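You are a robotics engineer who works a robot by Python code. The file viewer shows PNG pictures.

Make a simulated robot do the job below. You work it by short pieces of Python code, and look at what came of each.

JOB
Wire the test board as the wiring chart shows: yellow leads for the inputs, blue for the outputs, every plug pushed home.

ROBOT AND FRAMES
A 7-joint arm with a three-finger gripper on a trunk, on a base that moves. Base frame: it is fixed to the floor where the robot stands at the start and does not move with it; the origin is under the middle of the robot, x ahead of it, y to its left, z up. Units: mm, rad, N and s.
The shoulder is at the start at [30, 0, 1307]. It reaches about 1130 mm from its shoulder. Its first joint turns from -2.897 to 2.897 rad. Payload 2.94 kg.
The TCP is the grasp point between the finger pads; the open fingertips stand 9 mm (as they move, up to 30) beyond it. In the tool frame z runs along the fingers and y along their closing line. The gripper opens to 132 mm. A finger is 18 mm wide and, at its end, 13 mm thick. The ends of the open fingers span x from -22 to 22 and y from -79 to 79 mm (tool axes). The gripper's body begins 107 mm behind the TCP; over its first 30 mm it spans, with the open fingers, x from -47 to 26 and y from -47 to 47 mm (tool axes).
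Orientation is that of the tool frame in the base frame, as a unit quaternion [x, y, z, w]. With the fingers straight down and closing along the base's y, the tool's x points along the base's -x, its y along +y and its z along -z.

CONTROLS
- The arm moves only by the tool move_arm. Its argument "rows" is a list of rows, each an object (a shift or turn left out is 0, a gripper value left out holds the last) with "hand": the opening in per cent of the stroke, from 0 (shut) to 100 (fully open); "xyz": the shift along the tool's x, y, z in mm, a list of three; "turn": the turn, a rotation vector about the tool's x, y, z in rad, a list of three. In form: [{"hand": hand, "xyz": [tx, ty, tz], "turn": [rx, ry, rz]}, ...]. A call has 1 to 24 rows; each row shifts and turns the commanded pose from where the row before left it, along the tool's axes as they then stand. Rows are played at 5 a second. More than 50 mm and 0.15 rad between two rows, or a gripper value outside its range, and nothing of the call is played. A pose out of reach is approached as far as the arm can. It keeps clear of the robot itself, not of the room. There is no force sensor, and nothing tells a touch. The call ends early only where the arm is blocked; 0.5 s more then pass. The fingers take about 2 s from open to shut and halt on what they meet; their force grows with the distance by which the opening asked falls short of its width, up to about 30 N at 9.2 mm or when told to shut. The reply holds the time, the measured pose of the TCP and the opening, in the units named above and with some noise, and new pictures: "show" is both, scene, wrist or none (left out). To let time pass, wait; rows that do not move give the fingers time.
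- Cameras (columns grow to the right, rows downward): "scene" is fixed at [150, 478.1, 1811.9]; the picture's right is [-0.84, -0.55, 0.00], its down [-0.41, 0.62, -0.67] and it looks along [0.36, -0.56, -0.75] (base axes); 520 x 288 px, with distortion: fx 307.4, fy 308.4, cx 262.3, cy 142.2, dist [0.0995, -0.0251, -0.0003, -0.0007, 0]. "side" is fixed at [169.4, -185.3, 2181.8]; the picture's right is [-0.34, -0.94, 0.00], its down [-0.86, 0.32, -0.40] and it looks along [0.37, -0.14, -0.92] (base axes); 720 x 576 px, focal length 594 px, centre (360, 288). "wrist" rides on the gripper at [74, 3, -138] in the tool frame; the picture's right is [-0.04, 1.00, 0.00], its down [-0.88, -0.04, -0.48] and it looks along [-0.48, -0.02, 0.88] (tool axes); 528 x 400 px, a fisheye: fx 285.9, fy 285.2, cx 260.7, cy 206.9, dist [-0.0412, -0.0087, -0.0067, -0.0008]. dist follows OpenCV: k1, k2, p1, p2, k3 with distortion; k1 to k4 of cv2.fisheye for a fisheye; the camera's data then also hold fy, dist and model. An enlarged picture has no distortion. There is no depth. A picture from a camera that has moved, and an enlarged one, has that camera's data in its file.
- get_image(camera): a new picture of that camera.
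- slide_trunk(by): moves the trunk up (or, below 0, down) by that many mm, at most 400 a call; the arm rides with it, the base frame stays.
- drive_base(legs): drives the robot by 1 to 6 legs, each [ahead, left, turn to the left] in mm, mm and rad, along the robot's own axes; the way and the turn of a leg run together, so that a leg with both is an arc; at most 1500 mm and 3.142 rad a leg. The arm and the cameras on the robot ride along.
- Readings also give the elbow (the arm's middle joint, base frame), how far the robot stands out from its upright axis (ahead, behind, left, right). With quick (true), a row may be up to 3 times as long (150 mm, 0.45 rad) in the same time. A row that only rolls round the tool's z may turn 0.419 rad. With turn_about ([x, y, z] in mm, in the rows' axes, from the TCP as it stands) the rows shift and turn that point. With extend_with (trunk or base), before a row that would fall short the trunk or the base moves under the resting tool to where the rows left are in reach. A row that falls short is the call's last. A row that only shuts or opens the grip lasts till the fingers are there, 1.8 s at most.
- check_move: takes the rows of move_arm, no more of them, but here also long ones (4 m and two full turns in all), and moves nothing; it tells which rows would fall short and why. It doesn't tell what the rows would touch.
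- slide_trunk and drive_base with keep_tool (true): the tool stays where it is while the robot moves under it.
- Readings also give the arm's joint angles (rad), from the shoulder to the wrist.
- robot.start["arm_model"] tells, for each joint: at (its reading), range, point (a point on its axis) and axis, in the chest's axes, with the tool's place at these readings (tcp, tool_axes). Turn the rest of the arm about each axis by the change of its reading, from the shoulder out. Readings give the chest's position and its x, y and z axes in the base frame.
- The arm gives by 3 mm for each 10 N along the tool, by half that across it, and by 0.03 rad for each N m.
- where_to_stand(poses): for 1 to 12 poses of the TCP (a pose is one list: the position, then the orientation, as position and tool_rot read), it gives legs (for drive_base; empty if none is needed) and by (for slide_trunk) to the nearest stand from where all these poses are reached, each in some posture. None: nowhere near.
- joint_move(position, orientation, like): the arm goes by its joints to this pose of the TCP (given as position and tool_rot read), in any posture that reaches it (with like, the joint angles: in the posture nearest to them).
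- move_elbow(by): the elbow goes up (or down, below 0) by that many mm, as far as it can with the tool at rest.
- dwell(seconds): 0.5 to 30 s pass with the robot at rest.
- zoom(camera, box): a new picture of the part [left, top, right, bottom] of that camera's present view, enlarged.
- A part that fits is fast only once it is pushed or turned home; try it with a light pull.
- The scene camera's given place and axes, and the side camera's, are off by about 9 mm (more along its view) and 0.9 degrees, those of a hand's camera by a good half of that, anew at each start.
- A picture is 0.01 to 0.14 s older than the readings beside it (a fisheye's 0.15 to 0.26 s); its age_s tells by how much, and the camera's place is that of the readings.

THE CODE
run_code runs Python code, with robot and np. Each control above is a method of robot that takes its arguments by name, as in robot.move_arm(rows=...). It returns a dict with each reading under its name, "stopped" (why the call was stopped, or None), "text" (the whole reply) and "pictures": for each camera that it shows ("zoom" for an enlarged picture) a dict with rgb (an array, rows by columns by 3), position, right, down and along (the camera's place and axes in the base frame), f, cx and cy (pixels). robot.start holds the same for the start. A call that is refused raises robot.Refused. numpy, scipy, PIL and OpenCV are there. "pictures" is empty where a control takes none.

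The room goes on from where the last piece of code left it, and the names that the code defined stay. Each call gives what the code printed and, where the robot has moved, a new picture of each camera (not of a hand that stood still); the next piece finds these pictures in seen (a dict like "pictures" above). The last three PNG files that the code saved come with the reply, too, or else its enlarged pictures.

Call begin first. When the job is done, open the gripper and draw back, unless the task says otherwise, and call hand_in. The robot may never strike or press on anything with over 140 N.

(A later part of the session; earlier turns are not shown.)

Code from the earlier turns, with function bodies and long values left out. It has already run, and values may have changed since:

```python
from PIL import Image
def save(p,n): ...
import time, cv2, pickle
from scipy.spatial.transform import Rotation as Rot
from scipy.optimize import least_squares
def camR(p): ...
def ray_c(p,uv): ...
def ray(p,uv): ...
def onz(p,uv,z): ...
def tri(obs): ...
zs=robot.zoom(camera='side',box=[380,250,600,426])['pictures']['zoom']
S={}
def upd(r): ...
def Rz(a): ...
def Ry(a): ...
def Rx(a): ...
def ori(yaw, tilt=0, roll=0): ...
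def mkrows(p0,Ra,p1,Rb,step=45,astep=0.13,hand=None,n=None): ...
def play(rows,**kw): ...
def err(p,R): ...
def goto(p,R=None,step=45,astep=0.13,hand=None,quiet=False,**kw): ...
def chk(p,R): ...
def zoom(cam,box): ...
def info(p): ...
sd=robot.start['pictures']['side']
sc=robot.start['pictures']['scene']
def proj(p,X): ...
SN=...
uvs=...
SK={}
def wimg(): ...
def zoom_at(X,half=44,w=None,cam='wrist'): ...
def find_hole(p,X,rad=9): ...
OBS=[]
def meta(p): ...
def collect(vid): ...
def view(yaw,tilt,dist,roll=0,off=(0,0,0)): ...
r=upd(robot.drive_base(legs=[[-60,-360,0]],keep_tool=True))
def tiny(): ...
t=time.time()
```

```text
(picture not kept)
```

```python
print(S['r']['text'])
def corr(p,dl):
    q=dict(p); R=camR(p); q['position']=np.array(p['position'])+R@dl[:3]; R2=R@Rot.from_rotvec(dl[3:6]).as_matrix()
    q['right'],q['down'],q['along']=R2.T; return q
def pin_proj(p,X,dl):
    R=p.get('_R'); 
    if R is None: R=p['_R']=camR(p)
    c=Rot.from_rotvec(-dl[3:6]).apply(R.T@(X-p['position'])-dl[:3])
    return c
def BA(OBS):
    def res(x):
        dl=x[:6]; P=x[6:].reshape(-1,3); out=[]
        Rd=Rot.from_rotvec(dl[3:6]).as_matrix()
        for vid,n,p,uv in OBS:
            if '_R' not in p: p['_R']=camR(p)
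            c=Rd.T@(p['_R'].T@(P[SN.index(n)]-p['position'])-dl[:3])
            out+=[(c[0]/c[2]-(uv[0]+0.5-p['cx'])/p['f'])*c[2],(c[1]/c[2]-(uv[1]+0.5-p['cy'])/p['f'])*c[2]]
        return np.r_[out,dl[:3]/20,dl[3:]*10]
    x0=np.r_[np.zeros(6),np.array([SK[n] for n in SN]).ravel()]
    s=least_squares(res,x0,loss='soft_l1',f_scale=0.7,x_scale='jac')
    r=s.fun[:-6].reshape(-1,2); v=np.array([o[0] for o in OBS])
    for k in sorted(set(v)): print(k,(v==k).sum(),r[v==k].mean(0),r[v==k].std(0))
    return s.x[:6],s.x[6:].reshape(-1,3)
dl,P=BA(OBS); print(dl[:3],np.degrees(dl[3:]))
for n,p in zip(SN,P): print(n,p)
```

```text
clock: 37.2
position: [380.6, -604.7, 1077.3]
tool_rot: [-0.14, 0.987, -0.004, 0.076]
opening: 132.0
joint angles: [0.6, 0.522, -0.202, 2.368, -2.847, -0.346, 1.991]
elbow: [152.1, -485.1, 1697.6]
trunk travel left (down, up): [-371.0, 169.0]
robot x, y, heading: [-59.5, -361.2, 0.002]
stands out: [470.0, 276.0, 272.0, 334.0]
chest position: [-53.6, -362.0, 1303.1]
chest axes: [[1.0, 0.0046, -0.0037], [-0.0046, 1.0, 0.0012], [0.0037, -0.0012, 1.0]]
0 20 [ 0.55 -0.41] [0.2  0.31]
1 20 [-0.71  0.45] [0.25 0.29]
6 18 [ 0.06 -0.08] [0.12 0.11]
7 5 [-1.07  0.11] [0.08 0.1 ]
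8 19 [-0.28 -0.21] [0.16 0.2 ]
9 19 [-0.02  0.3 ] [0.12 0.17]
10 7 [1.24 1.58] [0.25 0.18]
11 19 [ 0.22 -0.36] [0.13 0.2 ]
[12.63  0.62 -7.56] [-0.44 -1.72  1.5 ]
in1 [ 612.67 -615.3   910.83]
in2 [ 554.31 -597.82  910.43]
in3 [ 496.05 -580.38  909.87]
in4 [ 437.67 -562.9   909.52]
in5 [ 379.28 -545.6   908.6 ]
out1 [ 598.86 -662.06  910.65]
out2 [ 540.45 -644.58  910.3 ]
out3 [ 482.11 -627.14  909.87]
out4 [ 423.68 -609.65  909.52]
out5 [ 365.27 -592.15  909.19]
light [ 640.12 -524.01  892.03]
start [ 581.89 -506.47  891.54]
stop [ 523.54 -488.97  891.05]
metal [ 465.19 -471.43  890.49]
air [ 407.05 -453.58  889.25]
ready [ 571.6  -753.76  892.48]
belt [ 513.15 -736.17  892.24]
buzzer [ 454.67 -718.64  892.08]
stopper [ 396.29 -701.15  891.76]
gripper [ 337.85 -683.93  891.02]
at 37 s; pictures: none, as the robot has not moved
```

```python
AM=robot.start['arm_model']; Q0=np.array(AM['at']); QR=np.array(AM['range']); AP=np.array(AM['point']); AX=np.array(AM['axis']); AX/=np.linalg.norm(AX,axis=1,keepdims=True)
TA=Rot.from_matrix(np.array(AM['tool_axes']).T).as_matrix()
def chest():
    r=S['r']; return np.array(r['chest position']),Rot.from_matrix(np.array(r['chest axes']).T).as_matrix()
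def fk(q,ch=None,full=False):
    cp,cR=ch or chest(); R=cR.copy(); t=cp.copy(); pts=[];axs=[]
    for i in range(7):
        pts.append(R@AP[i]+t); axs.append(R@AX[i])
        Ri=Rot.from_rotvec(AX[i]*(q[i]-Q0[i])).as_matrix()
        t=t+R@(AP[i]-Ri@AP[i]); R=R@Ri
    p=R@np.array(AM['tcp'])+t; Rt=R@TA
    return (p,Rt,np.array(pts),np.array(axs)) if full else (p,Rt)
def ik(p,R,q0,ch=None,it=60):
    q=np.array(q0,float)
    for k in range(it):
        a,b,pts,axs=fk(q,ch,True)
        e=np.r_[(p-a)/300,Rot.from_matrix(R@b.T).as_rotvec()]
        if np.linalg.norm(e)<1e-4: break
        J=np.r_[np.cross(axs,a-pts).T/300,axs.T]
        free=np.ones(7,bool)
        for _ in range(3):
            Jf=J*free; dq=Jf.T@np.linalg.solve(Jf@Jf.T+1e-4*np.eye(6),e)
            bad=((q<=QR[:,0]+1e-6)&(dq<0))|((q>=QR[:,1]-1e-6)&(dq>0))
            if not bad.any(): break
            free&=~bad
        dq*=min(1,0.3/max(abs(dq).max(),1e-9)); q=np.clip(q+dq,QR[:,0],QR[:,1])
    return q,np.linalg.norm(e)
print(fk(S['q'])[0],S['p'])
def quat(R): return [float(v) for v in Rot.from_matrix(R).as_quat()]
def jmove(p,R,like):
    r=upd(robot.joint_move(position=[float(v) for v in p],orientation=quat(R),like=[float(v) for v in like])); print('jm',S['p'],'err',*err(p,R),'q',S['q']); return r
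def pathq(wps,q=None,ch=None,p=None,R=None):
    q=S['q'] if q is None else q; p=S['p'] if p is None else p; R=S['R'] if R is None else R; out=[]
    for p1,R1 in wps:
        rv=Rot.from_matrix(R.T@R1).as_rotvec(); n=max(1,int(np.linalg.norm(p1-p)/30),int(np.linalg.norm(rv)/0.08))
        for i in range(1,n+1):
            q,e=ik(p+(p1-p)*i/n,R@Rot.from_rotvec(rv*i/n).as_matrix(),q,ch); out.append(np.r_[q,e])
        p,R=np.array(p1,float),R1
    return np.array(out)
p=np.array([480,-600,1200.]);R=ori(10,0)
q,e=ik(p,R,[0.4,0.3,0.45,1.6,0,0.8,-0.5]); print(q,e)
goto(S['p']+[0,0,100])
jmove(p,R,q)
for n,pp in zip(SN,P): SK[n]=(SK[n]+pp)/2
```

```text
[ 379.23 -603.08 1078.67] [ 380.6 -604.7 1077.3]
[ 0.45  0.2   0.39  1.62  0.    0.92 -0.62] 8.693012072878565e-05
at [ 380.5 -605.3 1085.4] err [ 0.1  0.6 91.9] [-0.02  0.11 -0.  ] open 132.0 q [ 0.6   0.5  -0.21  2.37 -2.86 -0.36  2.  ]
jm [ 480.3 -599.7 1199.8] err [-0.3 -0.3  0.2] [ 0.11  0.01 -0.21] q [ 0.45  0.52 -0.29  1.99  0.    0.91 -0.62]
at 43 s; pictures: scene, wrist, side
```

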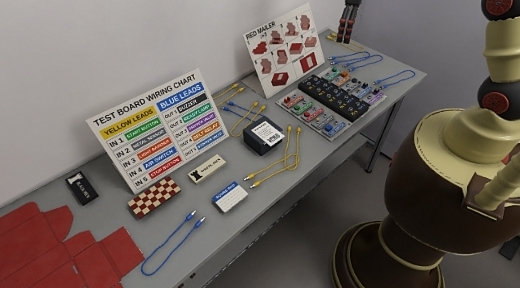

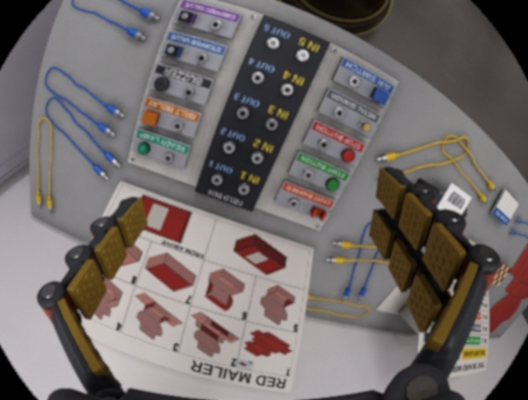

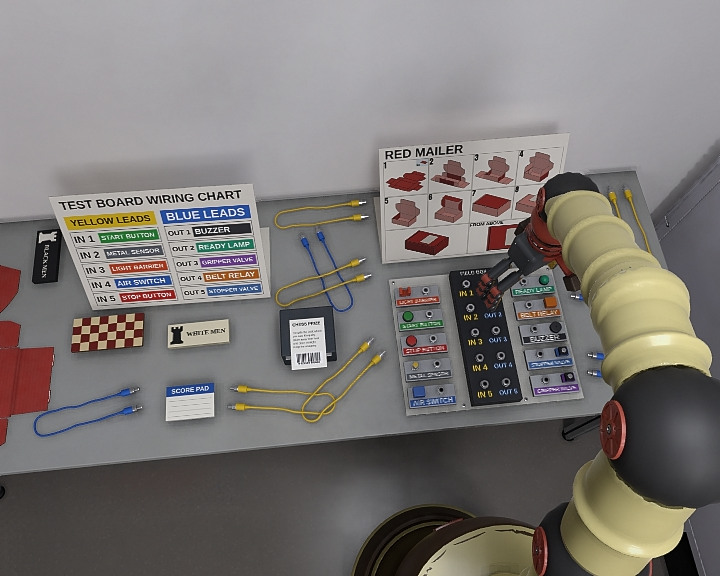

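```python
DL=np.zeros(6)
def collect(vid,rad=18,half=70):
    w=wimg(); wc=corr(w,DL); got=[]; todo=[n for n in SN if 30<proj(wc,SK[n])[0]<498 and 20<proj(wc,SK[n])[1]<370]
    while todo:
        n=todo[0]; p=zoom_at(SK[n],half,wc); H,W=p['rgb'].shape[:2]; pc=corr(p,DL)
        for m in list(todo):
            u,v=proj(pc,SK[m])
            if m==n or (55<u<W-55 and 55<v<H-55):
                todo.remove(m); b=find_hole(pc,SK[m],rad)
                if b: OBS.append((vid,m,meta(p),b[1])); got.append(m)
    print(vid,len(got),S['p'])
def settle(): upd(robot.dwell(seconds=0.5))
for i,v in enumerate([(31,0,330),(76,0,330),(76,-25,320),(31,-25,320),(-14,-25,320),(-59,-25,320),(-104,-25,320),(-104,0,330)]):
    p,R=view(*v); goto(p,R); settle(); collect(i+12)
tiny()
dl,P=BA(OBS); print(dl[:3],np.degrees(dl[3:]))
for n,p in zip(SN,P): print(n,p)
```

```text
at [ 415.8 -630.2 1074.2] err [ 0.37 -0.64  2.11] [-0.22 -0.06  0.04] open 132.0 q [ 0.55  0.58 -0.15  2.13  0.01  0.58 -1.09]
12 17 [ 415.3 -629.8 1073.8]
at [ 457.8 -659.6 1079.4] err [-0.52  1.19 -3.09] [ 0.07 -0.09 -0.35] open 132.0 q [ 0.56  0.66 -0.15  1.98  0.    0.64 -1.88]
13 16 [ 458.1 -659.8 1079. ]
at [ 474.6 -585.5 1078. ] err [ 0.63 -0.91  0.5 ] [ 0.35 -0.05  0.23] open 132.0 q [ 0.22  0.64 -0.09  2.04 -0.72  0.7  -0.94]
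14 17 [ 476.2 -585.7 1076.2]
at [ 477.8 -593.5 1081.3] err [ 1.97  0.87 -2.8 ] [-0.45  0.09  0.21] open 132.0 q [ 0.29  0.77 -0.12  1.79 -0.36  1.03 -0.59]
15 14 [ 478.  -593.5 1081.2]
at [ 480.1 -599.7 1077.8] err [-1.51 -0.53  0.7 ] [ 0.08 -0.14  0.21] open 132.0 q [ 0.41  0.85 -0.12  1.64 -0.07  1.2  -0.12]
16 17 [ 480.  -600.1 1077.7]
at [ 470.9 -603.  1079.7] err [ 1.47 -1.77 -1.2 ] [-0.27  0.05  0.11] open 132.0 q [ 0.56  0.8  -0.09  1.69  0.22  1.14  0.34]
17 15 [ 471.3 -603.1 1079.4]
at [ 464.7 -605.3 1077.3] err [0.07 1.71 1.2 ] [-0.18  0.05  0.15] open 132.0 q [ 0.66  0.66 -0.02  1.87  0.53  0.88  0.77]
18 16 [ 464.5 -605.2 1077.6]
at [ 483.2 -529.8 1075.1] err [-0.48 -1.79  1.21] [ 0.12 -0.34 -0.03] open 132.0 q [ 0.33  0.55 -0.    2.    0.    0.6   1.49]
19 17 [ 483.  -530.  1075.2]
0 20 [0.23 0.06] [0.15 0.14]
1 20 [-1.03  0.75] [0.27 0.18]
6 18 [0.93 0.  ] [0.19 0.22]
7 5 [-1.49 -0.21] [0.08 0.13]
8 19 [-0.09 -0.41] [0.13 0.1 ]
9 19 [0.17 0.09] [0.1  0.09]
10 7 [1.43 1.55] [0.23 0.13]
11 19 [ 0.58 -0.81] [0.1  0.09]
12 17 [0.01 0.73] [0.11 0.14]
13 16 [ 1.01 -0.16] [0.19 0.3 ]
14 17 [-0.68 -0.26] [0.43 0.47]
15 14 [0.02 0.45] [0.14 0.13]
16 17 [-1.82 -0.46] [0.54 0.37]
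17 15 [-0.25  0.08] [0.24 0.22]
18 16 [ 0.25 -0.05] [0.29 0.31]
19 17 [-0.41 -0.29] [0.26 0.24]
[ 0.3  -5.97  5.28] [-0.34  0.19 -0.75]
in1 [ 613.12 -609.62  898.32]
in2 [ 554.61 -595.26  898.02]
in3 [ 495.98 -580.91  897.78]
in4 [ 437.23 -566.59  897.76]
in5 [ 378.67 -552.26  896.97]
out1 [ 601.83 -656.55  898.03]
out2 [ 543.14 -642.22  897.93]
out3 [ 484.48 -627.88  897.79]
out4 [ 425.59 -613.56  897.89]
out5 [ 366.9  -599.13  898.21]
light [ 635.97 -517.63  879.95]
start [ 577.16 -503.32  879.77]
stop [ 518.47 -488.96  879.59]
metal [ 459.84 -474.46  879.26]
air [ 401.43 -459.84  878.77]
ready [ 579.42 -748.36  879.93]
belt [ 520.62 -734.08  880.  ]
buzzer [ 462.01 -719.78  879.86]
stopper [ 403.31 -705.4   879.83]
gripper [ 344.54 -691.31  879.4 ]
at 62 s; pictures: scene, wrist, side, x.png
```

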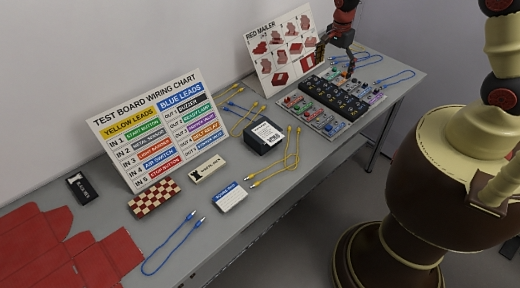

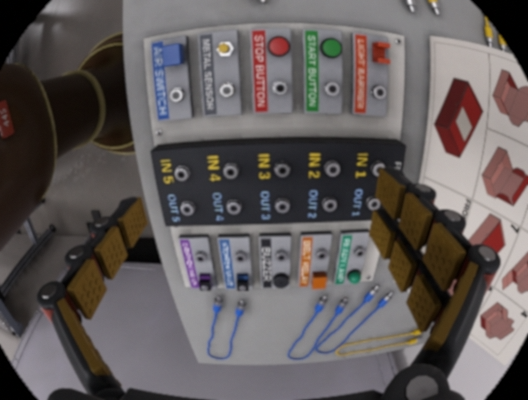

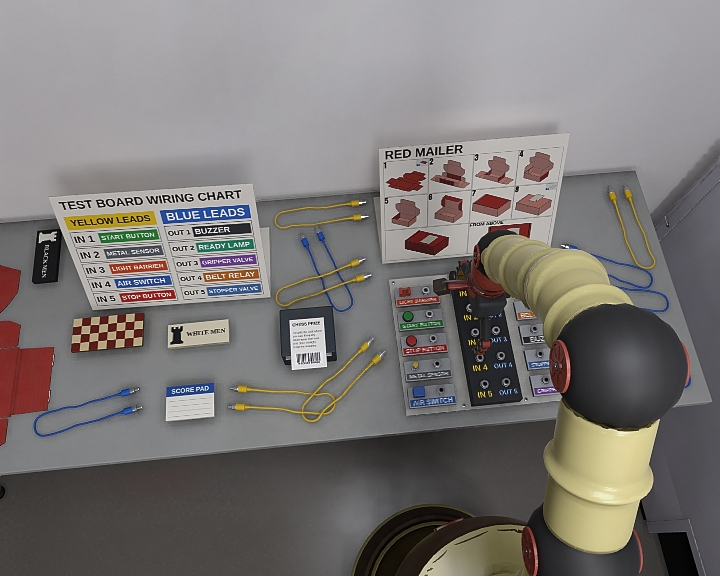

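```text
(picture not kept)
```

```python
def grid(g):
    x,y,z,yaw,dr,a,b,dz=g
    u=np.array([np.cos(yaw),np.sin(yaw),0]); v=np.array([-np.sin(yaw),np.cos(yaw),0]); out=[]
    for c,h in((a,0),(-a,0),(b,dz),(-b,dz)):
        for i in range(5): out.append(np.array([x,y,z+h])+u*dr*(2-i)+v*c)
    return np.array(out)
def BA2(OBS,fix=None):
    vids=sorted(set(o[0] for o in OBS)); vi=np.array([vids.index(o[0]) for o in OBS]); si=np.array([SN.index(o[1]) for o in OBS])
    Rs=np.array([camR(o[2]) for o in OBS]); ps=np.array([o[2]['position'] for o in OBS])
    nn=np.array([[(o[3][0]+0.5-o[2]['cx'])/o[2]['f'],(o[3][1]+0.5-o[2]['cy'])/o[2]['f']] for o in OBS])
    def res(x):
        dl=x[:6]; g=x[6:14]; e=x[14:].reshape(-1,6); P=grid(g)[si]
        c=np.einsum('nji,nj->ni',Rs,P-ps)-dl[:3]-e[vi,:3]
        c=Rot.from_rotvec(-(dl[3:]+e[vi,3:])).apply(c)
        r=(c[:,:2]/c[:,2:]-nn)*c[:,2:]/0.1
        ex=[] if fix is None else [(g[4]-fix)*100]
        return np.r_[r.ravel(),(e[:,:3]/0.7).ravel(),(e[:,3:]/0.002).ravel(),dl[:3]/5,dl[3:]/0.01,ex]
    x0=np.r_[np.zeros(6),490,-604,898,-0.24,60,24,119,-18,np.zeros(6*len(vids))]
    s=least_squares(res,x0,loss='soft_l1',f_scale=2,x_scale='jac')
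    cov=np.linalg.inv(s.jac.T@s.jac); sd=np.sqrt(np.diag(cov))
    print('cost',s.cost,'rms',s.fun[:2*len(OBS)].std()*0.1,'dl',s.x[:3],np.degrees(s.x[3:6]),'sd',sd[:3],np.degrees(sd[3:6])); print('g',s.x[6:14],np.degrees(s.x[9]),sd[6:14])
    e=s.x[14:].reshape(-1,6); print('view err',e[:,:3].std(0),np.degrees(e[:,3:].std(0)))
    return s.x[:6],s.x[6:14]
dl,g=BA2(OBS); dl2,g2=BA2(OBS,60)
```

```text
cost 76.60354183502102 rms 0.04814813796580816 dl [ 1.62 -5.11  5.59] [-0.16 -0.04 -0.41] sd [0.33 0.41 2.55] [0.03 0.05 0.1 ]
g [ 490.09 -604.43  896.88   -0.25   60.5    24.2   118.98  -18.17] -14.130856342250686 [0.31 0.29 0.76 0.   0.44 0.17 0.86 0.13]
view err [0.59 0.54 0.67] [0.05 0.06 0.06]
cost 77.25179059782188 rms 0.04772462551896729 dl [ 1.63 -5.31  8.41] [-0.16 -0.04 -0.41] sd [0.33 0.37 0.71] [0.03 0.05 0.1 ]
g [ 489.91 -604.3   896.97   -0.25   60.     24.    117.99  -18.01] -14.1385930763369 [0.27 0.27 0.77 0.   0.01 0.01 0.03 0.03]
view err [0.61 0.52 0.73] [0.05 0.05 0.06]
at 62 s; pictures: none, as the robot has not moved
```

```python
DL=dl2.copy(); G=g2.copy()
for n,p in zip(SN,grid(G)): SK[n]=p
YAW=np.degrees(G[3]); U=Rz(YAW)[:,0]; V=Rz(YAW)[:,1]; Z=np.array([0,0,1.])
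def uvz(p): p=np.array(p); return np.stack([p@U,p@V,p[...,2]],-1)
def xyz(u,v,z): return u*U+v*V+z*Z
for n in SN: print(n,uvz(SK[n]))
# calibrate fixed cameras on the board
def calfix(p,obs):
    def res(d):
        pc=corr(p,d); return np.r_[np.concatenate([(proj(pc,X)-uv-0.5)/0.5 for X,uv in obs]),d[:3]/9,d[3:]/0.015]
    s=least_squares(res,np.zeros(6),x_scale=[1,1,1,.001,.001,.001]); print(s.x[:3],np.degrees(s.x[3:]),s.fun[:-6].std()*0.5); return s.x
DS=calfix(zs,[(SK[n],np.array(u,float)) for n,u in zip(SN,uvs)])
for n,u in zip(SN,uvs): pass
ob=[]
for n in SN:
    b=find_hole(corr(zs,DS),SK[n],4)
    if b: ob.append((SK[n],b[1]))
print(len(ob)); DS=calfix(zs,ob)
wps=[(np.array([480,-500,1200.]),ori(-14,0)),(np.array([480,-330,1280.]),ori(76,0)),(np.array([500,-200,1350.]),ori(76,80))]
Q=pathq(wps); print(Q[::4],Q[-1])
```

```text
in1 [ 742.68 -442.32  896.97]
in2 [ 682.68 -442.32  896.97]
in3 [ 622.68 -442.32  896.97]
in4 [ 562.68 -442.32  896.97]
in5 [ 502.68 -442.32  896.97]
out1 [ 742.68 -490.33  896.97]
out2 [ 682.68 -490.33  896.97]
out3 [ 622.68 -490.33  896.97]
out4 [ 562.68 -490.33  896.97]
out5 [ 502.68 -490.33  896.97]
light [ 742.68 -348.33  878.95]
start [ 682.68 -348.33  878.95]
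stop [ 622.68 -348.33  878.95]
metal [ 562.68 -348.33  878.95]
air [ 502.68 -348.33  878.95]
ready [ 742.68 -584.32  878.95]
belt [ 682.68 -584.32  878.95]
buzzer [ 622.68 -584.32  878.95]
stopper [ 562.68 -584.32  878.95]
gripper [ 502.68 -584.32  878.95]
[-2.45 -5.22  7.3 ] [-0.39  0.01 -0.26] 0.3448149322362204
20
[-5.73 -0.33 10.68] [-0.25  0.15 -0.34] 0.06344069145046131
[[ 0.33  0.54 -0.01  2.   -0.    0.61  1.41  0.  ]
 [ 0.32  0.5  -0.02  2.01 -0.    0.66  1.09  0.  ]
 [ 0.3   0.46 -0.04  2.01 -0.    0.71  0.77  0.  ]
 [ 0.29  0.43 -0.06  2.01  0.    0.76  0.45  0.  ]
 [ 0.28  0.4  -0.08  2.01  0.    0.81  0.13  0.  ]
 [ 0.24  0.36 -0.1   2.02  0.    0.85 -0.16  0.  ]
 [ 0.18  0.33 -0.11  2.03  0.    0.89 -0.43  0.  ]
 [ 0.11  0.31 -0.12  2.03  0.    0.92 -0.69  0.  ]
 [ 0.04  0.29 -0.13  2.02  0.    0.96 -0.95  0.  ]
 [-0.03  0.28 -0.15  2.01  0.    1.   -1.2   0.  ]
 [ 0.03  0.25 -0.15  2.03  0.29  0.97 -1.51  0.  ]
 [ 0.13  0.24 -0.13  2.07  0.7   1.   -1.85  0.  ]
 [ 0.2   0.26 -0.09  2.12  1.06  1.12 -2.15  0.  ]
 [ 0.22  0.32 -0.03  2.15  1.37  1.3  -2.4   0.  ]] [ 0.21  0.36 -0.    2.16  1.5   1.41 -2.51  0.  ]
at 62 s; pictures: none, as the robot has not moved
```

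```python
for p,R in wps: goto(p,R)
upd(robot.move_arm(rows=[{'hand':13}])); settle()
def szoom(X,half=60,cam='side'):
    base=corr(sd,DS) if cam=='side' else sc
    u,v=proj(base,X); H,W=base['rgb'].shape[:2]; hv=half*H/W
    p=zoom(cam,[max(0,u-half),max(0,v-hv),min(W,u+half),min(H,v+hv)])
    return corr(p,DS) if cam=='side' else p
def toolpts(P): return np.atleast_2d(P)@S['R'].T+S['p']
def draw(p,polys=(),pts=(),col=(255,0,255)):
    im=p['rgb'].copy()
    for P in polys: cv2.polylines(im,[np.round((proj(p,P)-0.5)*16).astype(np.int32).reshape(-1,1,2)],False,col,1,cv2.LINE_AA,4)
    for X in pts: cv2.circle(im,tuple(np.round((proj(p,X)-0.5)*16).astype(int)),40,(0,255,0),1,cv2.LINE_AA,4)
    return im
def sv(im,n): Image.fromarray(im).save(n)
fa=szoom(toolpts([0,0,-30])[0],70); TA_=(S['p'].copy(),S['R'].copy())
sv(draw(fa,[toolpts([[0,-30,zz],[0,30,zz]]) for zz in(0,30)],[S['p']]),'a.png'); print(S['o'])
fb=szoom(toolpts([0,0,-120])[0],140); save(fb,'b.png')
```

```text
at [ 479.2 -500.8 1200.5] err [ 0.8  0.8 -0.5] [ 0.31  0.65 -0.11] open 132.0 q [ 0.27  0.35 -0.05  2.   -0.    0.83 -0.03]
at [ 480.5 -329.6 1280.9] err [-0.5 -0.4 -0.9] [ 0.07 -0.09 -0.19] open 132.0 q [-0.05  0.24 -0.07  1.96 -0.    1.01 -1.27]
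at [ 503.2 -201.3 1349.2] err [-3.2  1.3  0.8] [-0.15 -0.3   0.16] open 132.0 q [ 0.21  0.29  0.13  2.09  1.5   1.41 -2.5 ]
16.8
at 74 s; pictures: scene, wrist, side, a.png, b.png
```

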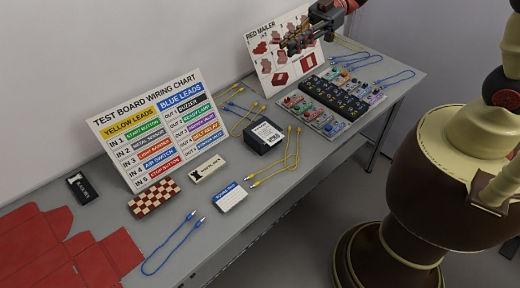

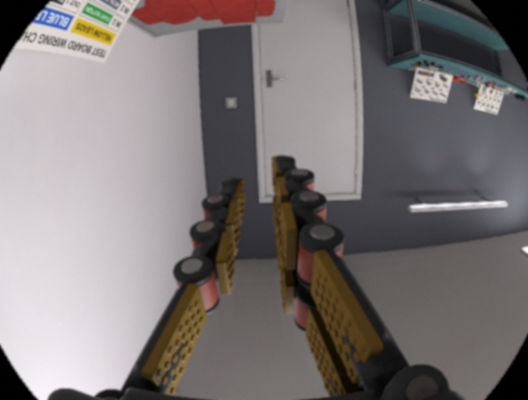

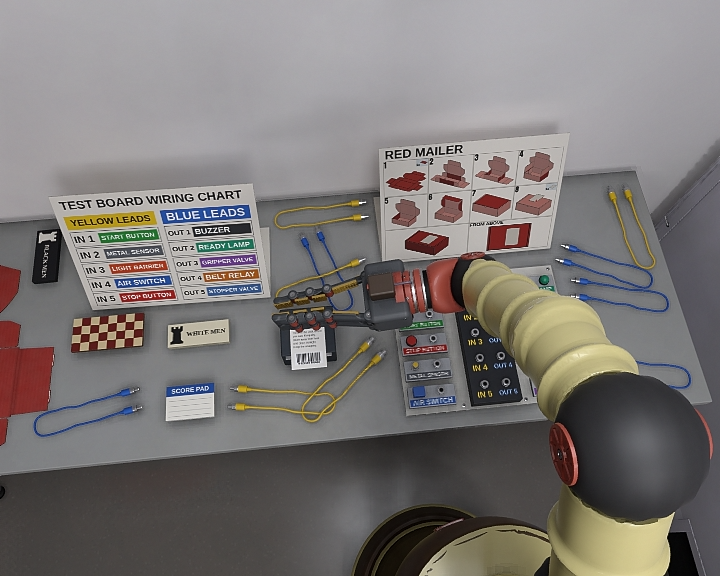

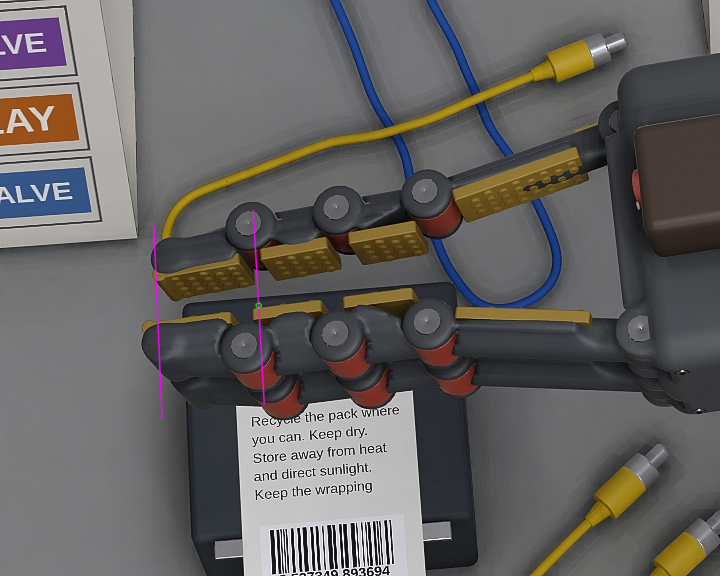

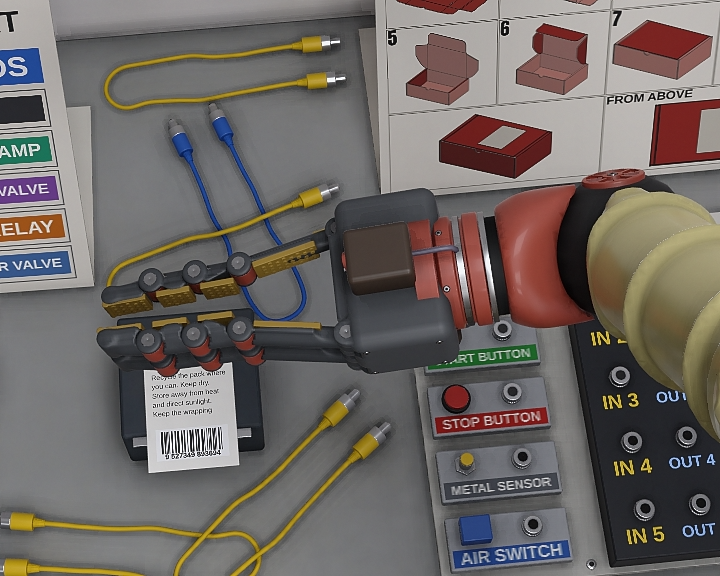

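```python
cam=corr(sd,DS)['position']
tip=np.array([500,-170,1400.]); d=tip-cam; d/=np.linalg.norm(d)
zt=V-d*(V@d); zt/=np.linalg.norm(zt)
R1=np.c_[d,np.cross(zt,d),zt]
goto(tip-zt*20,R1); settle()
fa=szoom(toolpts([0,0,0])[0],60)
sv(draw(fa,[toolpts([[0,-30,zz],[0,30,zz]]) for zz in(0,30)]+[toolpts([[0,yy,-40],[0,yy,40]]) for yy in(-8.4,8.4)]),'a.png')
R2=R1@Rz(90); print(R2[:,1]@d, pathq([(tip-zt*20,R2)])[-1])
goto(tip-zt*20,R2); settle()
fb=szoom(toolpts([0,0,0])[0],60)
sv(draw(fb,[toolpts([[-30,0,zz],[30,0,zz]]) for zz in(0,30)]+[toolpts([[xx,0,-40],[xx,0,40]]) for xx in(-22,0,22)]),'b.png')
fc=szoom(toolpts([0,0,-120])[0],140); sv(draw(fc,[toolpts([[-50,0,zz],[100,0,zz]]) for zz in(-100,-150,-200,-250)]+[toolpts([[xx,0,-280],[xx,0,-100]]) for xx in(-50,0,50,100)]),'c.png')
```

```text
at [ 493.8 -188.6 1396.2] err [ 2.13 -0.88  1.8 ] [0.32 0.2  0.08] open 16.8 q [ 0.2   0.3   0.2   2.07  1.64  1.65 -2.96]
-0.9999999999999998 [ 0.2   0.37  0.1   2.11  1.64  1.65 -1.39  0.  ]
at [ 497.1 -190.3 1397.5] err [-1.17  0.82  0.5 ] [-0.2  -0.17 -0.22] open 16.8 q [ 0.2   0.34  0.13  2.09  1.64  1.65 -1.38]
at 79 s; pictures: scene, wrist, side, a.png, b.png, c.png
```

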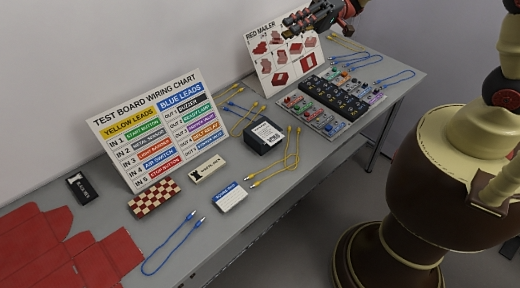

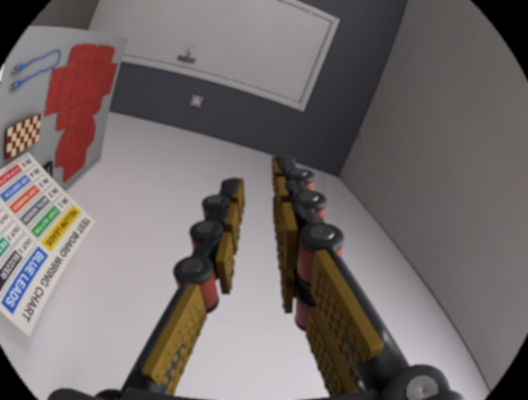

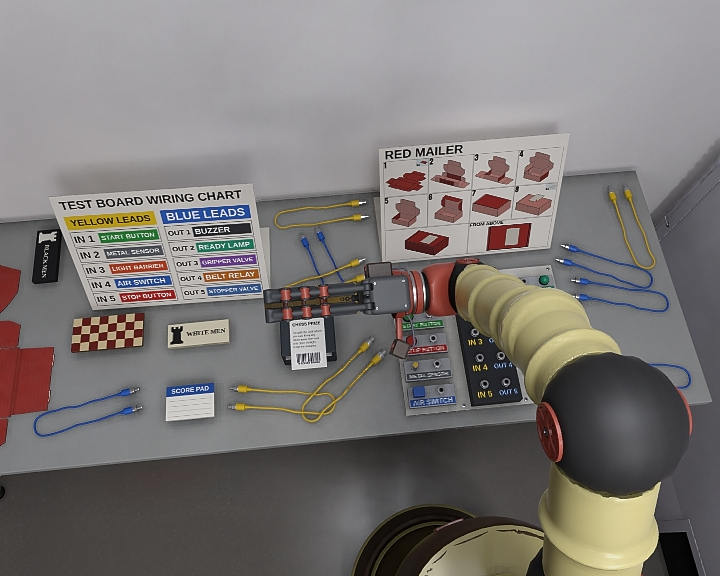

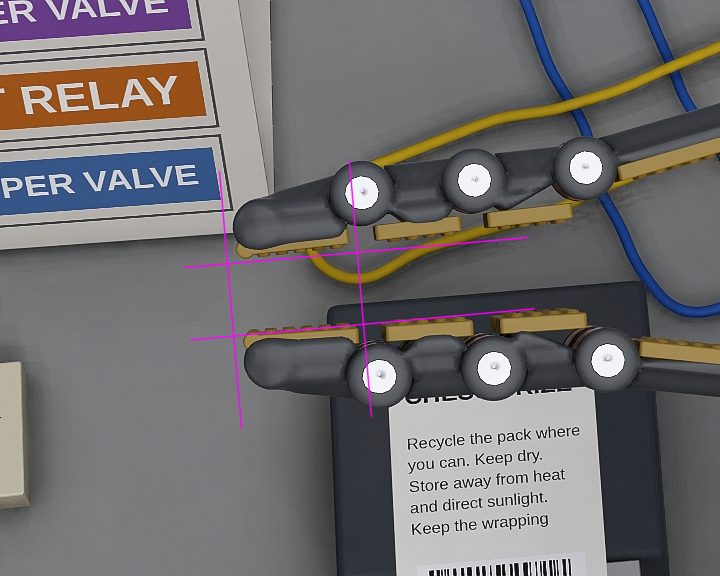

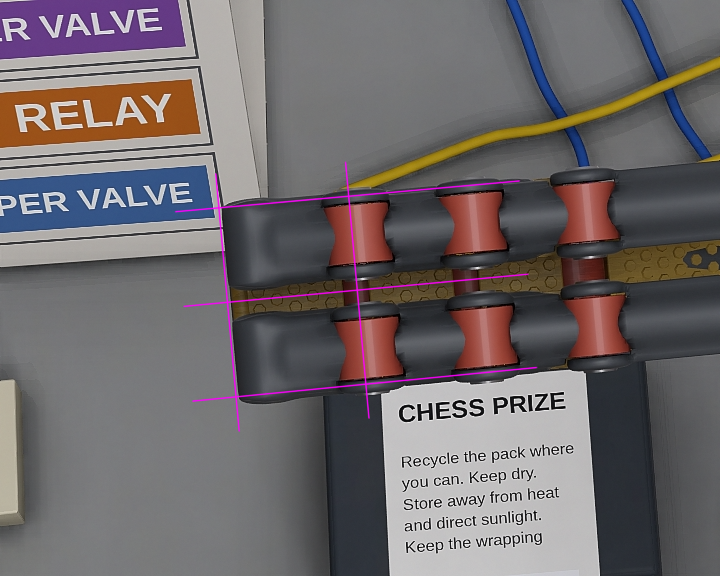

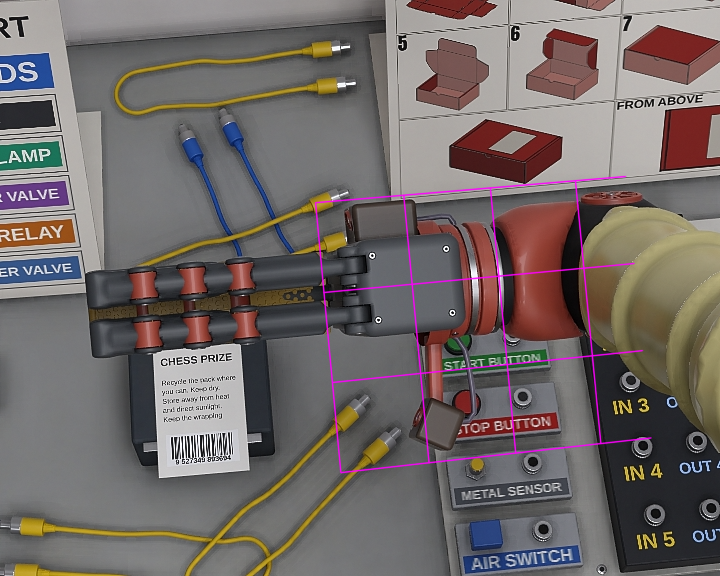

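```python
sdc=corr(sd,DS)
for n,uv in [('Y1a',(366,345)),('Y1b',(378,358)),('Y2a',(240,389)),('Y2b',(239,407)),('Y3a',(354,263)),('Y3b',(360,278)),('Y4a',(355,203)),('Y4b',(355,217)),('Y5a',(612,195)),('Y5b',(628,194)),('B1a',(305,240)),('B1b',(320,236)),('B2a',(128,392)),('B2b',(130,409)),('B3a',(574,249)),('B3b',(567,263)),('B4a',(583,281)),('B4b',(583,296)),('B5a',(601,356)),('B5b',(601,374)),
  ('tFR',(711,402)),('tBR',(636,171)),('tF',(0,475)),('tB',(0,223)),('bFL',(406,415)),('bFR',(584,398)),('bBL',(389,279)),('bBR',(551,265)),('mailBL',(381,263)),('mailBR',(552,247)),('mailfoot',(374,198)),('chartBR',(270,297)),('chartBL',(93,310)),('chartfoot',(270,227)),('boxFL',(283,362)),('boxFR',(337,358))]:
    print(n,uvz(onz(sdc,uv,860)))
print('base',uvz(np.r_[S['r']['robot x, y, heading'][:2],0]))
goto(tip-zt*20,R1)
goto(np.array([480,-330,1280.]),ori(76,0),hand=60)
goto(xyz(560,-200,1100),ori(-14,0))
```

```text
Y1a [ 627.66 -194.44  860.  ]
Y1b [ 594.1  -218.53  860.  ]
Y2a [553.07  96.49 860.  ]
Y2b [512.87  99.52 860.  ]
Y3a [ 838.69 -186.9   860.  ]
Y3b [ 797.32 -197.5   860.  ]
Y4a [1007.41 -205.65  860.  ]
Y4b [ 966.62 -201.71  860.  ]
Y5a [ 967.18 -867.2   860.  ]
Y5b [ 966.13 -909.17  860.  ]
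B1a [913.49 -71.8  860.  ]
B1b [ 921.07 -109.69  860.  ]
B2a [570.79 344.82 860.  ]
B2b [532.07 338.45 860.  ]
B3a [ 823.95 -732.12  860.  ]
B3b [ 788.   -705.82  860.  ]
B4a [ 736.95 -733.02  860.  ]
B4b [ 698.53 -723.37  860.  ]
B5a [ 548.67 -727.91  860.  ]
B5b [ 507.29 -717.    860.  ]
tFR [ 420.75 -944.51  860.  ]
tBR [1032.97 -949.58  860.  ]
tF [418.34 603.76 860.  ]
tB [1035.64  686.43  860.  ]
bFL [ 459.04 -265.39  860.  ]
bFR [ 457.39 -665.1   860.  ]
bBL [ 787.87 -266.96  860.  ]
bBR [ 786.49 -665.56  860.  ]
mailBL [ 832.27 -252.57  860.  ]
mailBR [ 834.68 -679.12  860.  ]
mailfoot [1017.49 -255.6   860.  ]
chartBR [768.87  20.84 860.  ]
chartBL [776.41 437.07 860.  ]
chartfoot [958.65  13.18 860.  ]
boxFL [605.95  -2.15 860.  ]
boxFR [ 603.29 -125.3   860.  ]
base [  30.53 -364.79    0.  ]
at [ 492.8 -188.5 1399.6] err [ 3.13 -0.98 -1.6 ] [-0.14  0.31 -0.19] open 16.8 q [ 0.2   0.27  0.28  2.01  1.64  1.65 -2.95]
at [ 480.2 -329.5 1280.5] err [-0.2 -0.5 -0.5] [-0.04 -0.32 -0.1 ] open 79.6 q [-0.05  0.18  0.07  1.9  -0.    1.   -1.27]
at [ 493.7 -331.3 1097.4] err [0.48 0.57 2.6 ] [ 0.34 -0.04  0.14] open 79.6 q [-0.05  0.36  0.25  1.91 -0.01  0.62  0.31]
at 88 s; pictures: scene, wrist, side
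```

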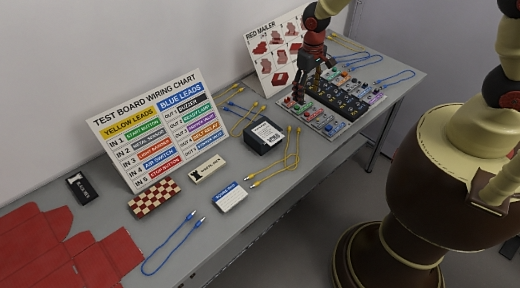

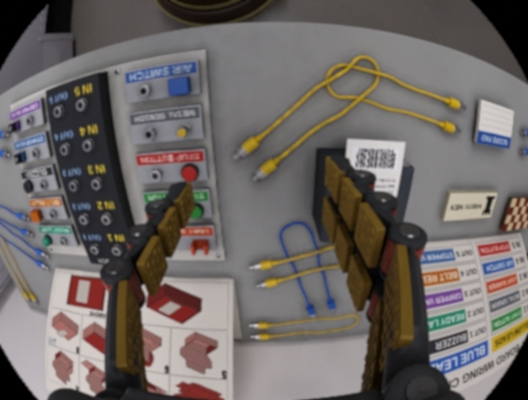

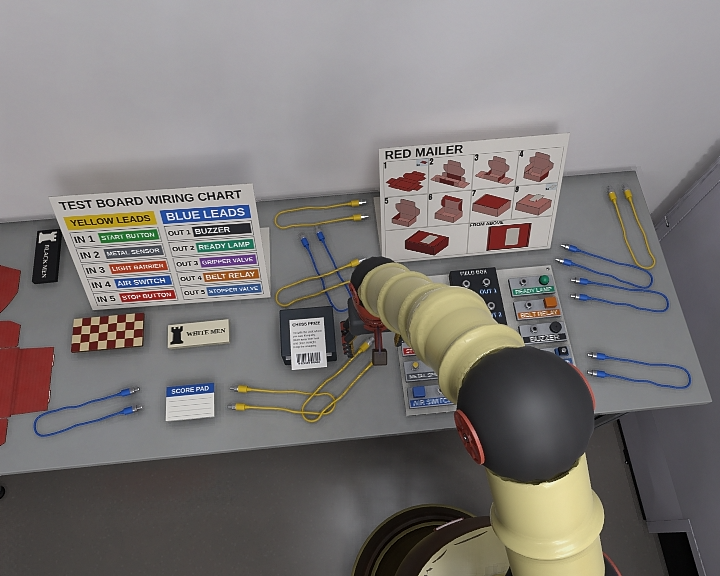

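```python
def wz(X,half=44,w=None):
    w=w or corr(wimg(),DL); return corr(zoom_at(X,half,w),DL)
def camview(X,yaw,tilt,dist,al=(-0.42,0,0.907)):
    R=ori(yaw,tilt); a=R@np.array(al); cam=np.array(X)-a*dist
    return cam-R@np.array([74,3,-138.]),R
Xp=xyz(612,-206,862); VW=[]
for i,v in enumerate([(-14,-10,270),(-104,0,280),(31,10,300)]):
    p,R=camview(Xp,*v); print(p); goto(p,R); settle(); a=wz(Xp,48); VW.append(a); save(a,'abc'[i]+'.png'); collect(30+i,4,60)
```

```text
[ 522.78 -347.27  974.11]
at [ 524.  -347.7  975.3] err [-1.22  0.43 -1.19] [-0.02  0.18  0.07] open 79.6 q [0.01 0.68 0.28 1.66 0.07 0.68 0.19]
30 10 [ 523.9 -347.6  975.5]
[ 550.78 -306.22  977.96]
at [ 550.8 -305.2  978.2] err [-0.02 -1.02 -0.24] [-0.04 -0.32 -0.03] open 79.6 q [-0.09  0.64  0.3   1.69  0.01  0.52  1.9 ]
31 10 [ 551.3 -305.4  978.4]
[ 480.83 -390.19  985.03]
at [ 480.4 -391.5  984.8] err [0.43 1.31 0.23] [ 0.12 -0.19 -0.34] open 79.6 q [ 0.12  0.33  0.63  1.81  0.44  0.25 -1.08]
32 6 [ 480.  -391.5  985. ]
at 99 s; pictures: scene, wrist, side, a.png, b.png, c.png
```

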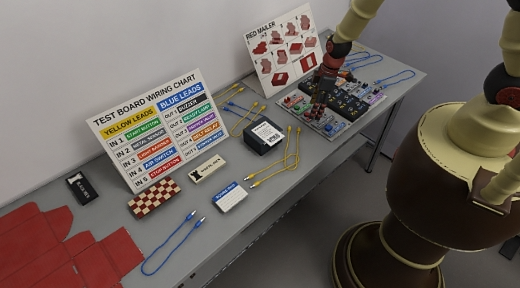

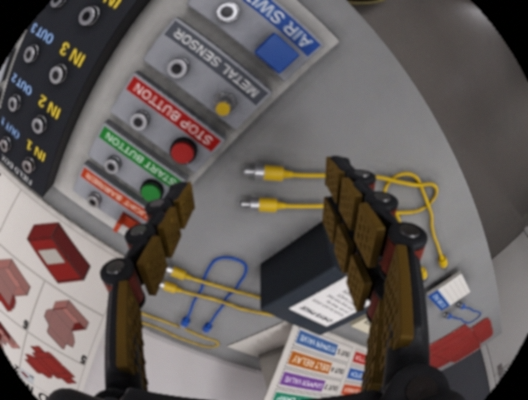

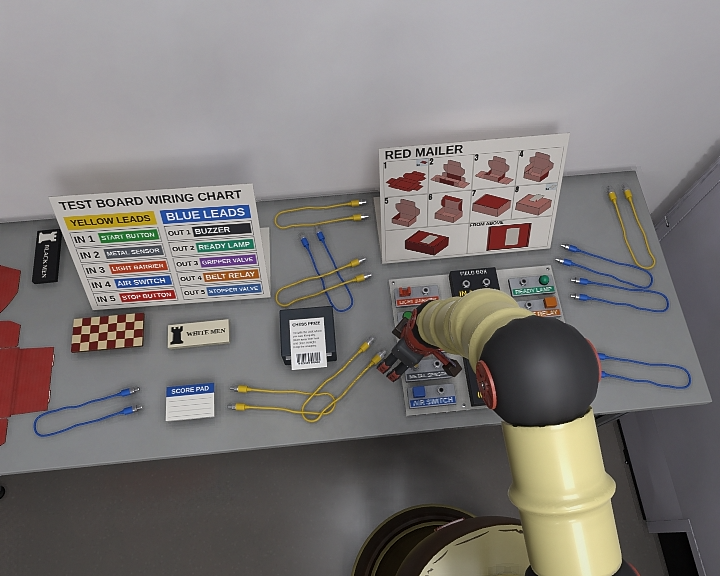

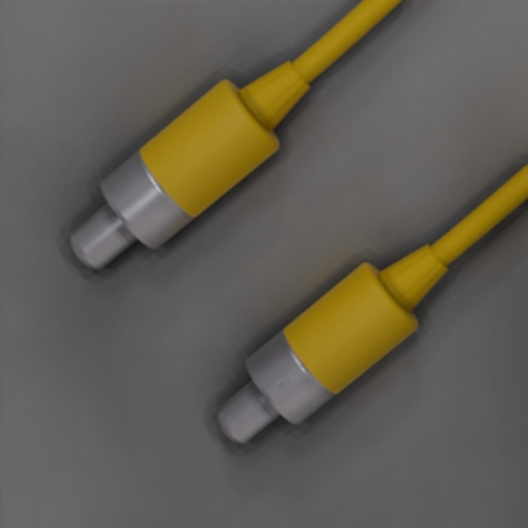

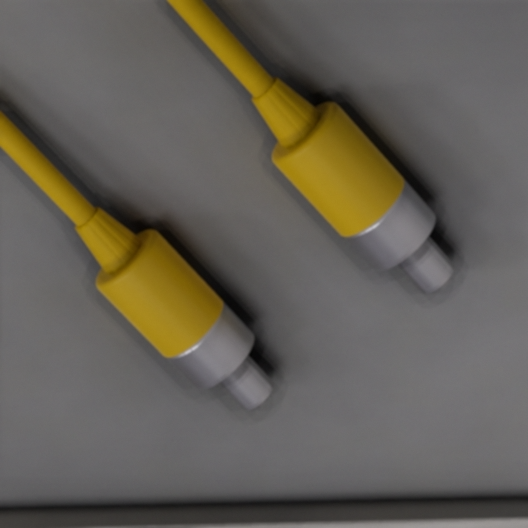

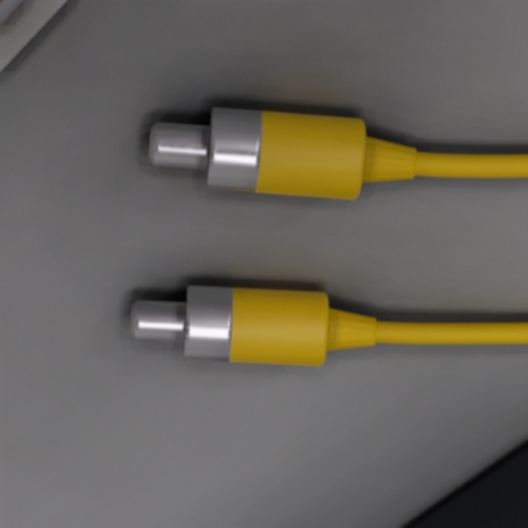

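```python
dl,g=BA2(OBS); dl2,g2=BA2(OBS,60)
for nm,pts in [('A neck',[(299,72),(87,218),(416,164)]),('B neck',[(438,255),(265,88),(376,332)]),('A tip',[(85,254),(259,399),(150,144)]),('B tip',[(233,429),(441,281),(131,319)])]:
    X,e=tri(list(zip(VW,pts))); print(nm,uvz(X),np.round(e,2))
c=VW[2]
def d_(a,b,z=862): return np.linalg.norm(onz(c,a,z)-onz(c,b,z))
print('pin len',d_((150,144),(209,147)),'collar',d_((209,147),(259,151)),'body',d_((259,151),(364,158)),'relief',d_((364,158),(416,164)))
def dia(a,b,z=862):
    m=onz(c,(np.array(a)+b)/2,z); r=ray_c(c,[a,b]); return np.arccos(r[0]@r[1])*np.linalg.norm(m-c['position'])
print('dia',dia((312,114),(308,196)),dia((280,290),(278,363)),'pin',dia((180,123),(178,167)),dia((160,301),(159,338)),'cable',dia((470,154),(470,177)))
```

```text
cost 87.07719447075758 rms 0.04699338291401474 dl [ 1.66 -5.28  8.74] [-0.16 -0.07 -0.36] sd [0.29 0.36 0.95] [0.03 0.04 0.07]
g [ 490.03 -604.4   896.68   -0.25   60.     24.    118.    -18.03] -14.181186151666608 [0.25 0.26 0.74 0.   0.12 0.05 0.23 0.04]
view err [0.64 0.51 0.75] [0.05 0.06 0.06]
cost 87.07774904691117 rms 0.04698955010662942 dl [ 1.66 -5.28  8.76] [-0.16 -0.07 -0.36] sd [0.29 0.36 0.68] [0.03 0.04 0.07]
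g [ 490.03 -604.39  896.68   -0.25   60.     24.    117.99  -18.03] -14.181185067946188 [0.25 0.24 0.74 0.   0.01 0.01 0.03 0.03]
view err [0.64 0.51 0.75] [0.05 0.06 0.06]
A neck [ 579.81 -198.73  855.1 ] [0.59 0.97 1.23]
B neck [ 612.58 -175.09  854.86] [0.58 1.05 1.16]
A tip [ 610.15 -237.35  855.33] [0.06 0.64 0.69]
B tip [ 644.15 -212.9   854.78] [0.29 1.01 0.8 ]
pin len 10.616782967168904 collar 9.047071791631549 body 19.072071967982875 relief 9.588008924316883
dia 14.726150403670454 14.360056641572951 pin 7.861716678260294 7.252516242068263 cable 4.152224540239192
at 99 s; pictures: none, as the robot has not moved
```

```python
from scipy.ndimage import map_coordinates, gaussian_filter
DL=dl2.copy(); G=g2.copy()
for n,p in zip(SN,grid(G)): SK[n]=p
YAW=np.degrees(G[3]); U=Rz(YAW)[:,0]; V=Rz(YAW)[:,1]
PM=dict(pin=11.0,rp=3.9,r=7.5,col=9.3,L=29.0,neck=38.4)
ZP=855.0
def unit(v): v=np.array(v,float); return v/np.linalg.norm(v)
def pproj(p,X):
    if '_Rc' not in p or p.get('_k')!=id(p): p['_Rc']=camR(p); p['_k']=id(p)
    c=(np.atleast_2d(X)-p['position'])@p['_Rc']; return c[:,:2]/c[:,2:]*p['f']+[p['cx']-0.5,p['cy']-0.5]
def chroma(rgb,col):
    f=rgb.astype(np.float32)
    return (f[...,0]+f[...,1])/2-f[...,2] if col=='y' else f[...,2]-f[...,0]
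def frame(cam,F,a):
    w=cam-(F-a*12); m=unit(w-a*(w@a)); return m,np.cross(a,m)
def contour(cam,F,a,parts):
    # F: centre of collar face, a: direction of the pin. returns points, outward offsets, kind
    m,n=frame(cam,F,a); P=[];N=[];K=[]
    def add(p,d,k): P.append(p);N.append(d);K.append(k)
    r=PM['r']
    for sg in(1,-1):
        if 'side' in parts:
            for s in np.linspace(11,26.5,10): add(F-a*s+sg*n*r,sg*n,0)
        if 'relief' in parts:
            for s in np.linspace(33,37,4): add(F-a*s+sg*n*(4.3-1.3*(s-29)/9.4),sg*n,0)
        if 'pin' in parts:
            for s in np.linspace(-9,-5,6): add(F-a*s+sg*n*PM['rp'],sg*n,1)
        if 'collar' in parts:
            for s in np.linspace(1,8,6): add(F-a*s+sg*n*r,sg*n,1)
    if 'arc' in parts:
        for t in np.radians(np.linspace(-55,55,14)): add(F-a*PM['col']+r*(m*np.cos(t)+n*np.sin(t)),a,0)
    return np.array(P),np.array(N),np.array(K)
def edges(p,maps,P,N,K,rng):
    uv=pproj(p,P); d=pproj(p,P+N)-uv; sc_=np.linalg.norm(d,axis=1); d/=sc_[:,None]; out=[];ok=[]
    for i in range(len(P)):
        t=np.arange(-rng*sc_[i],rng*sc_[i],0.25); xy=uv[i]+t[:,None]*d[i]
        v=map_coordinates(maps[K[i]],[xy[:,1],xy[:,0]],order=1,mode='nearest'); g=-np.gradient(gaussian_filter(v,3))*4
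        if K[i]==1: g=abs(g)
        j=np.argmax(g); ok.append(g[j]>2.5 and 1<j<len(t)-2); out.append(xy[j])
    return np.array(out),d,np.array(ok),sc_
def fitplug(views,col,F,a,parts=('side','arc','relief'),mode='table',rngs=(4,2.5,1.2,0.8),verbose=True):
    F=np.array(F,float); a=unit(a); maps=[(gaussian_filter(chroma(p['rgb'],col),0.7),gaussian_filter(p['rgb'].astype(np.float32).mean(2),0.7)) for p in views]
    for rng in rngs:
        E=[edges(p,mp,*contour(p['position'],F,a,parts),rng) for p,mp in zip(views,maps)]
        e1=unit(np.cross(Z,a)) if abs(a[2])<0.9 else unit(np.cross(U,a)); e2=np.cross(a,e1)
        def pose(x):
            if mode=='table': return F+np.array([x[0],x[1],0]),unit(a+e1*x[2]/20)
            return F+x[:3],unit(a+e1*x[3]/20+e2*x[4]/20)
        def res(x):
            f,b=pose(x); o=[]
            for p,(xy,d,ok,sc_) in zip(views,E):
                o.append((((pproj(p,contour(p['position'],f,b,parts)[0])-xy)*d).sum(1)/sc_)[ok])
            return np.r_[np.concatenate(o),x*0.02]
        s=least_squares(res,np.zeros(3 if mode=='table' else 5),loss='cauchy',f_scale=0.15*rng); F,a=pose(s.x)
    if verbose: print('fit',uvz(F),'az %.1f el %.1f'%(np.degrees(np.arctan2(a[1],a[0]))-YAW,np.degrees(np.arcsin(a[2]))),'n',len(s.fun)-len(s.x),'med res %.2f'%np.median(abs(s.fun)))
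    return F,a
def plugpolys(cam,F,a):
    m,n=frame(cam,F,a); out=[]; t=np.linspace(-np.pi/2,np.pi/2,15); r=PM['r']; rp=PM['rp']
    for s,rr in((-PM['pin'],rp-0.8),(0,r),(PM['col'],r),(PM['L'],r-0.5),(PM['neck'],3)): out.append(F-a*s+rr*(np.outer(np.cos(t),m)+np.outer(np.sin(t),n)))
    for sg in(1,-1): out+= [np.array([F+sg*n*r,F-a*PM['L']+sg*n*r]),np.array([F+sg*n*rp,F+a*(PM['pin']-0.8)+sg*n*rp])]
    return out
def az(deg): return Rz(YAW+deg)[:,0]
FA,aA=xyz(603.3,-228.7,ZP),az(-52); FB,aB=xyz(637,-204.4,ZP),az(-50)
for i,p in enumerate(VW):
    fa_=fitplug([p],'y',FA,aA); fb_=fitplug([p],'y',FB,aB)
    sv(draw(p,plugpolys(p['position'],*fa_)+plugpolys(p['position'],*fb_)),'abc'[i]+'.png')
FA,aA=fitplug(VW,'y',FA,aA,mode='free'); FB,aB=fitplug(VW,'y',FB,aB,mode='free')
```

```text
fit [ 603.97 -228.98  855.  ] az -51.9 el -0.0 n 42 med res 0.02
fit [ 637.31 -204.86  855.  ] az -50.4 el 0.0 n 42 med res 0.00
fit [ 604.6  -228.78  855.  ] az -51.9 el 0.0 n 42 med res 0.04
fit [ 638.12 -204.68  855.  ] az -50.5 el 0.0 n 42 med res 0.03
fit [ 603.04 -228.04  855.  ] az -51.9 el 0.0 n 42 med res 0.02
fit [ 636.49 -203.84  855.  ] az -50.4 el 0.0 n 42 med res 0.04
fit [ 604.29 -229.05  854.52] az -51.9 el 0.7 n 112 med res 0.09
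fit [ 637.88 -204.68  854.39] az -50.4 el 0.3 n 112 med res 0.11
at 99 s; pictures: a.png, b.png, c.png
```

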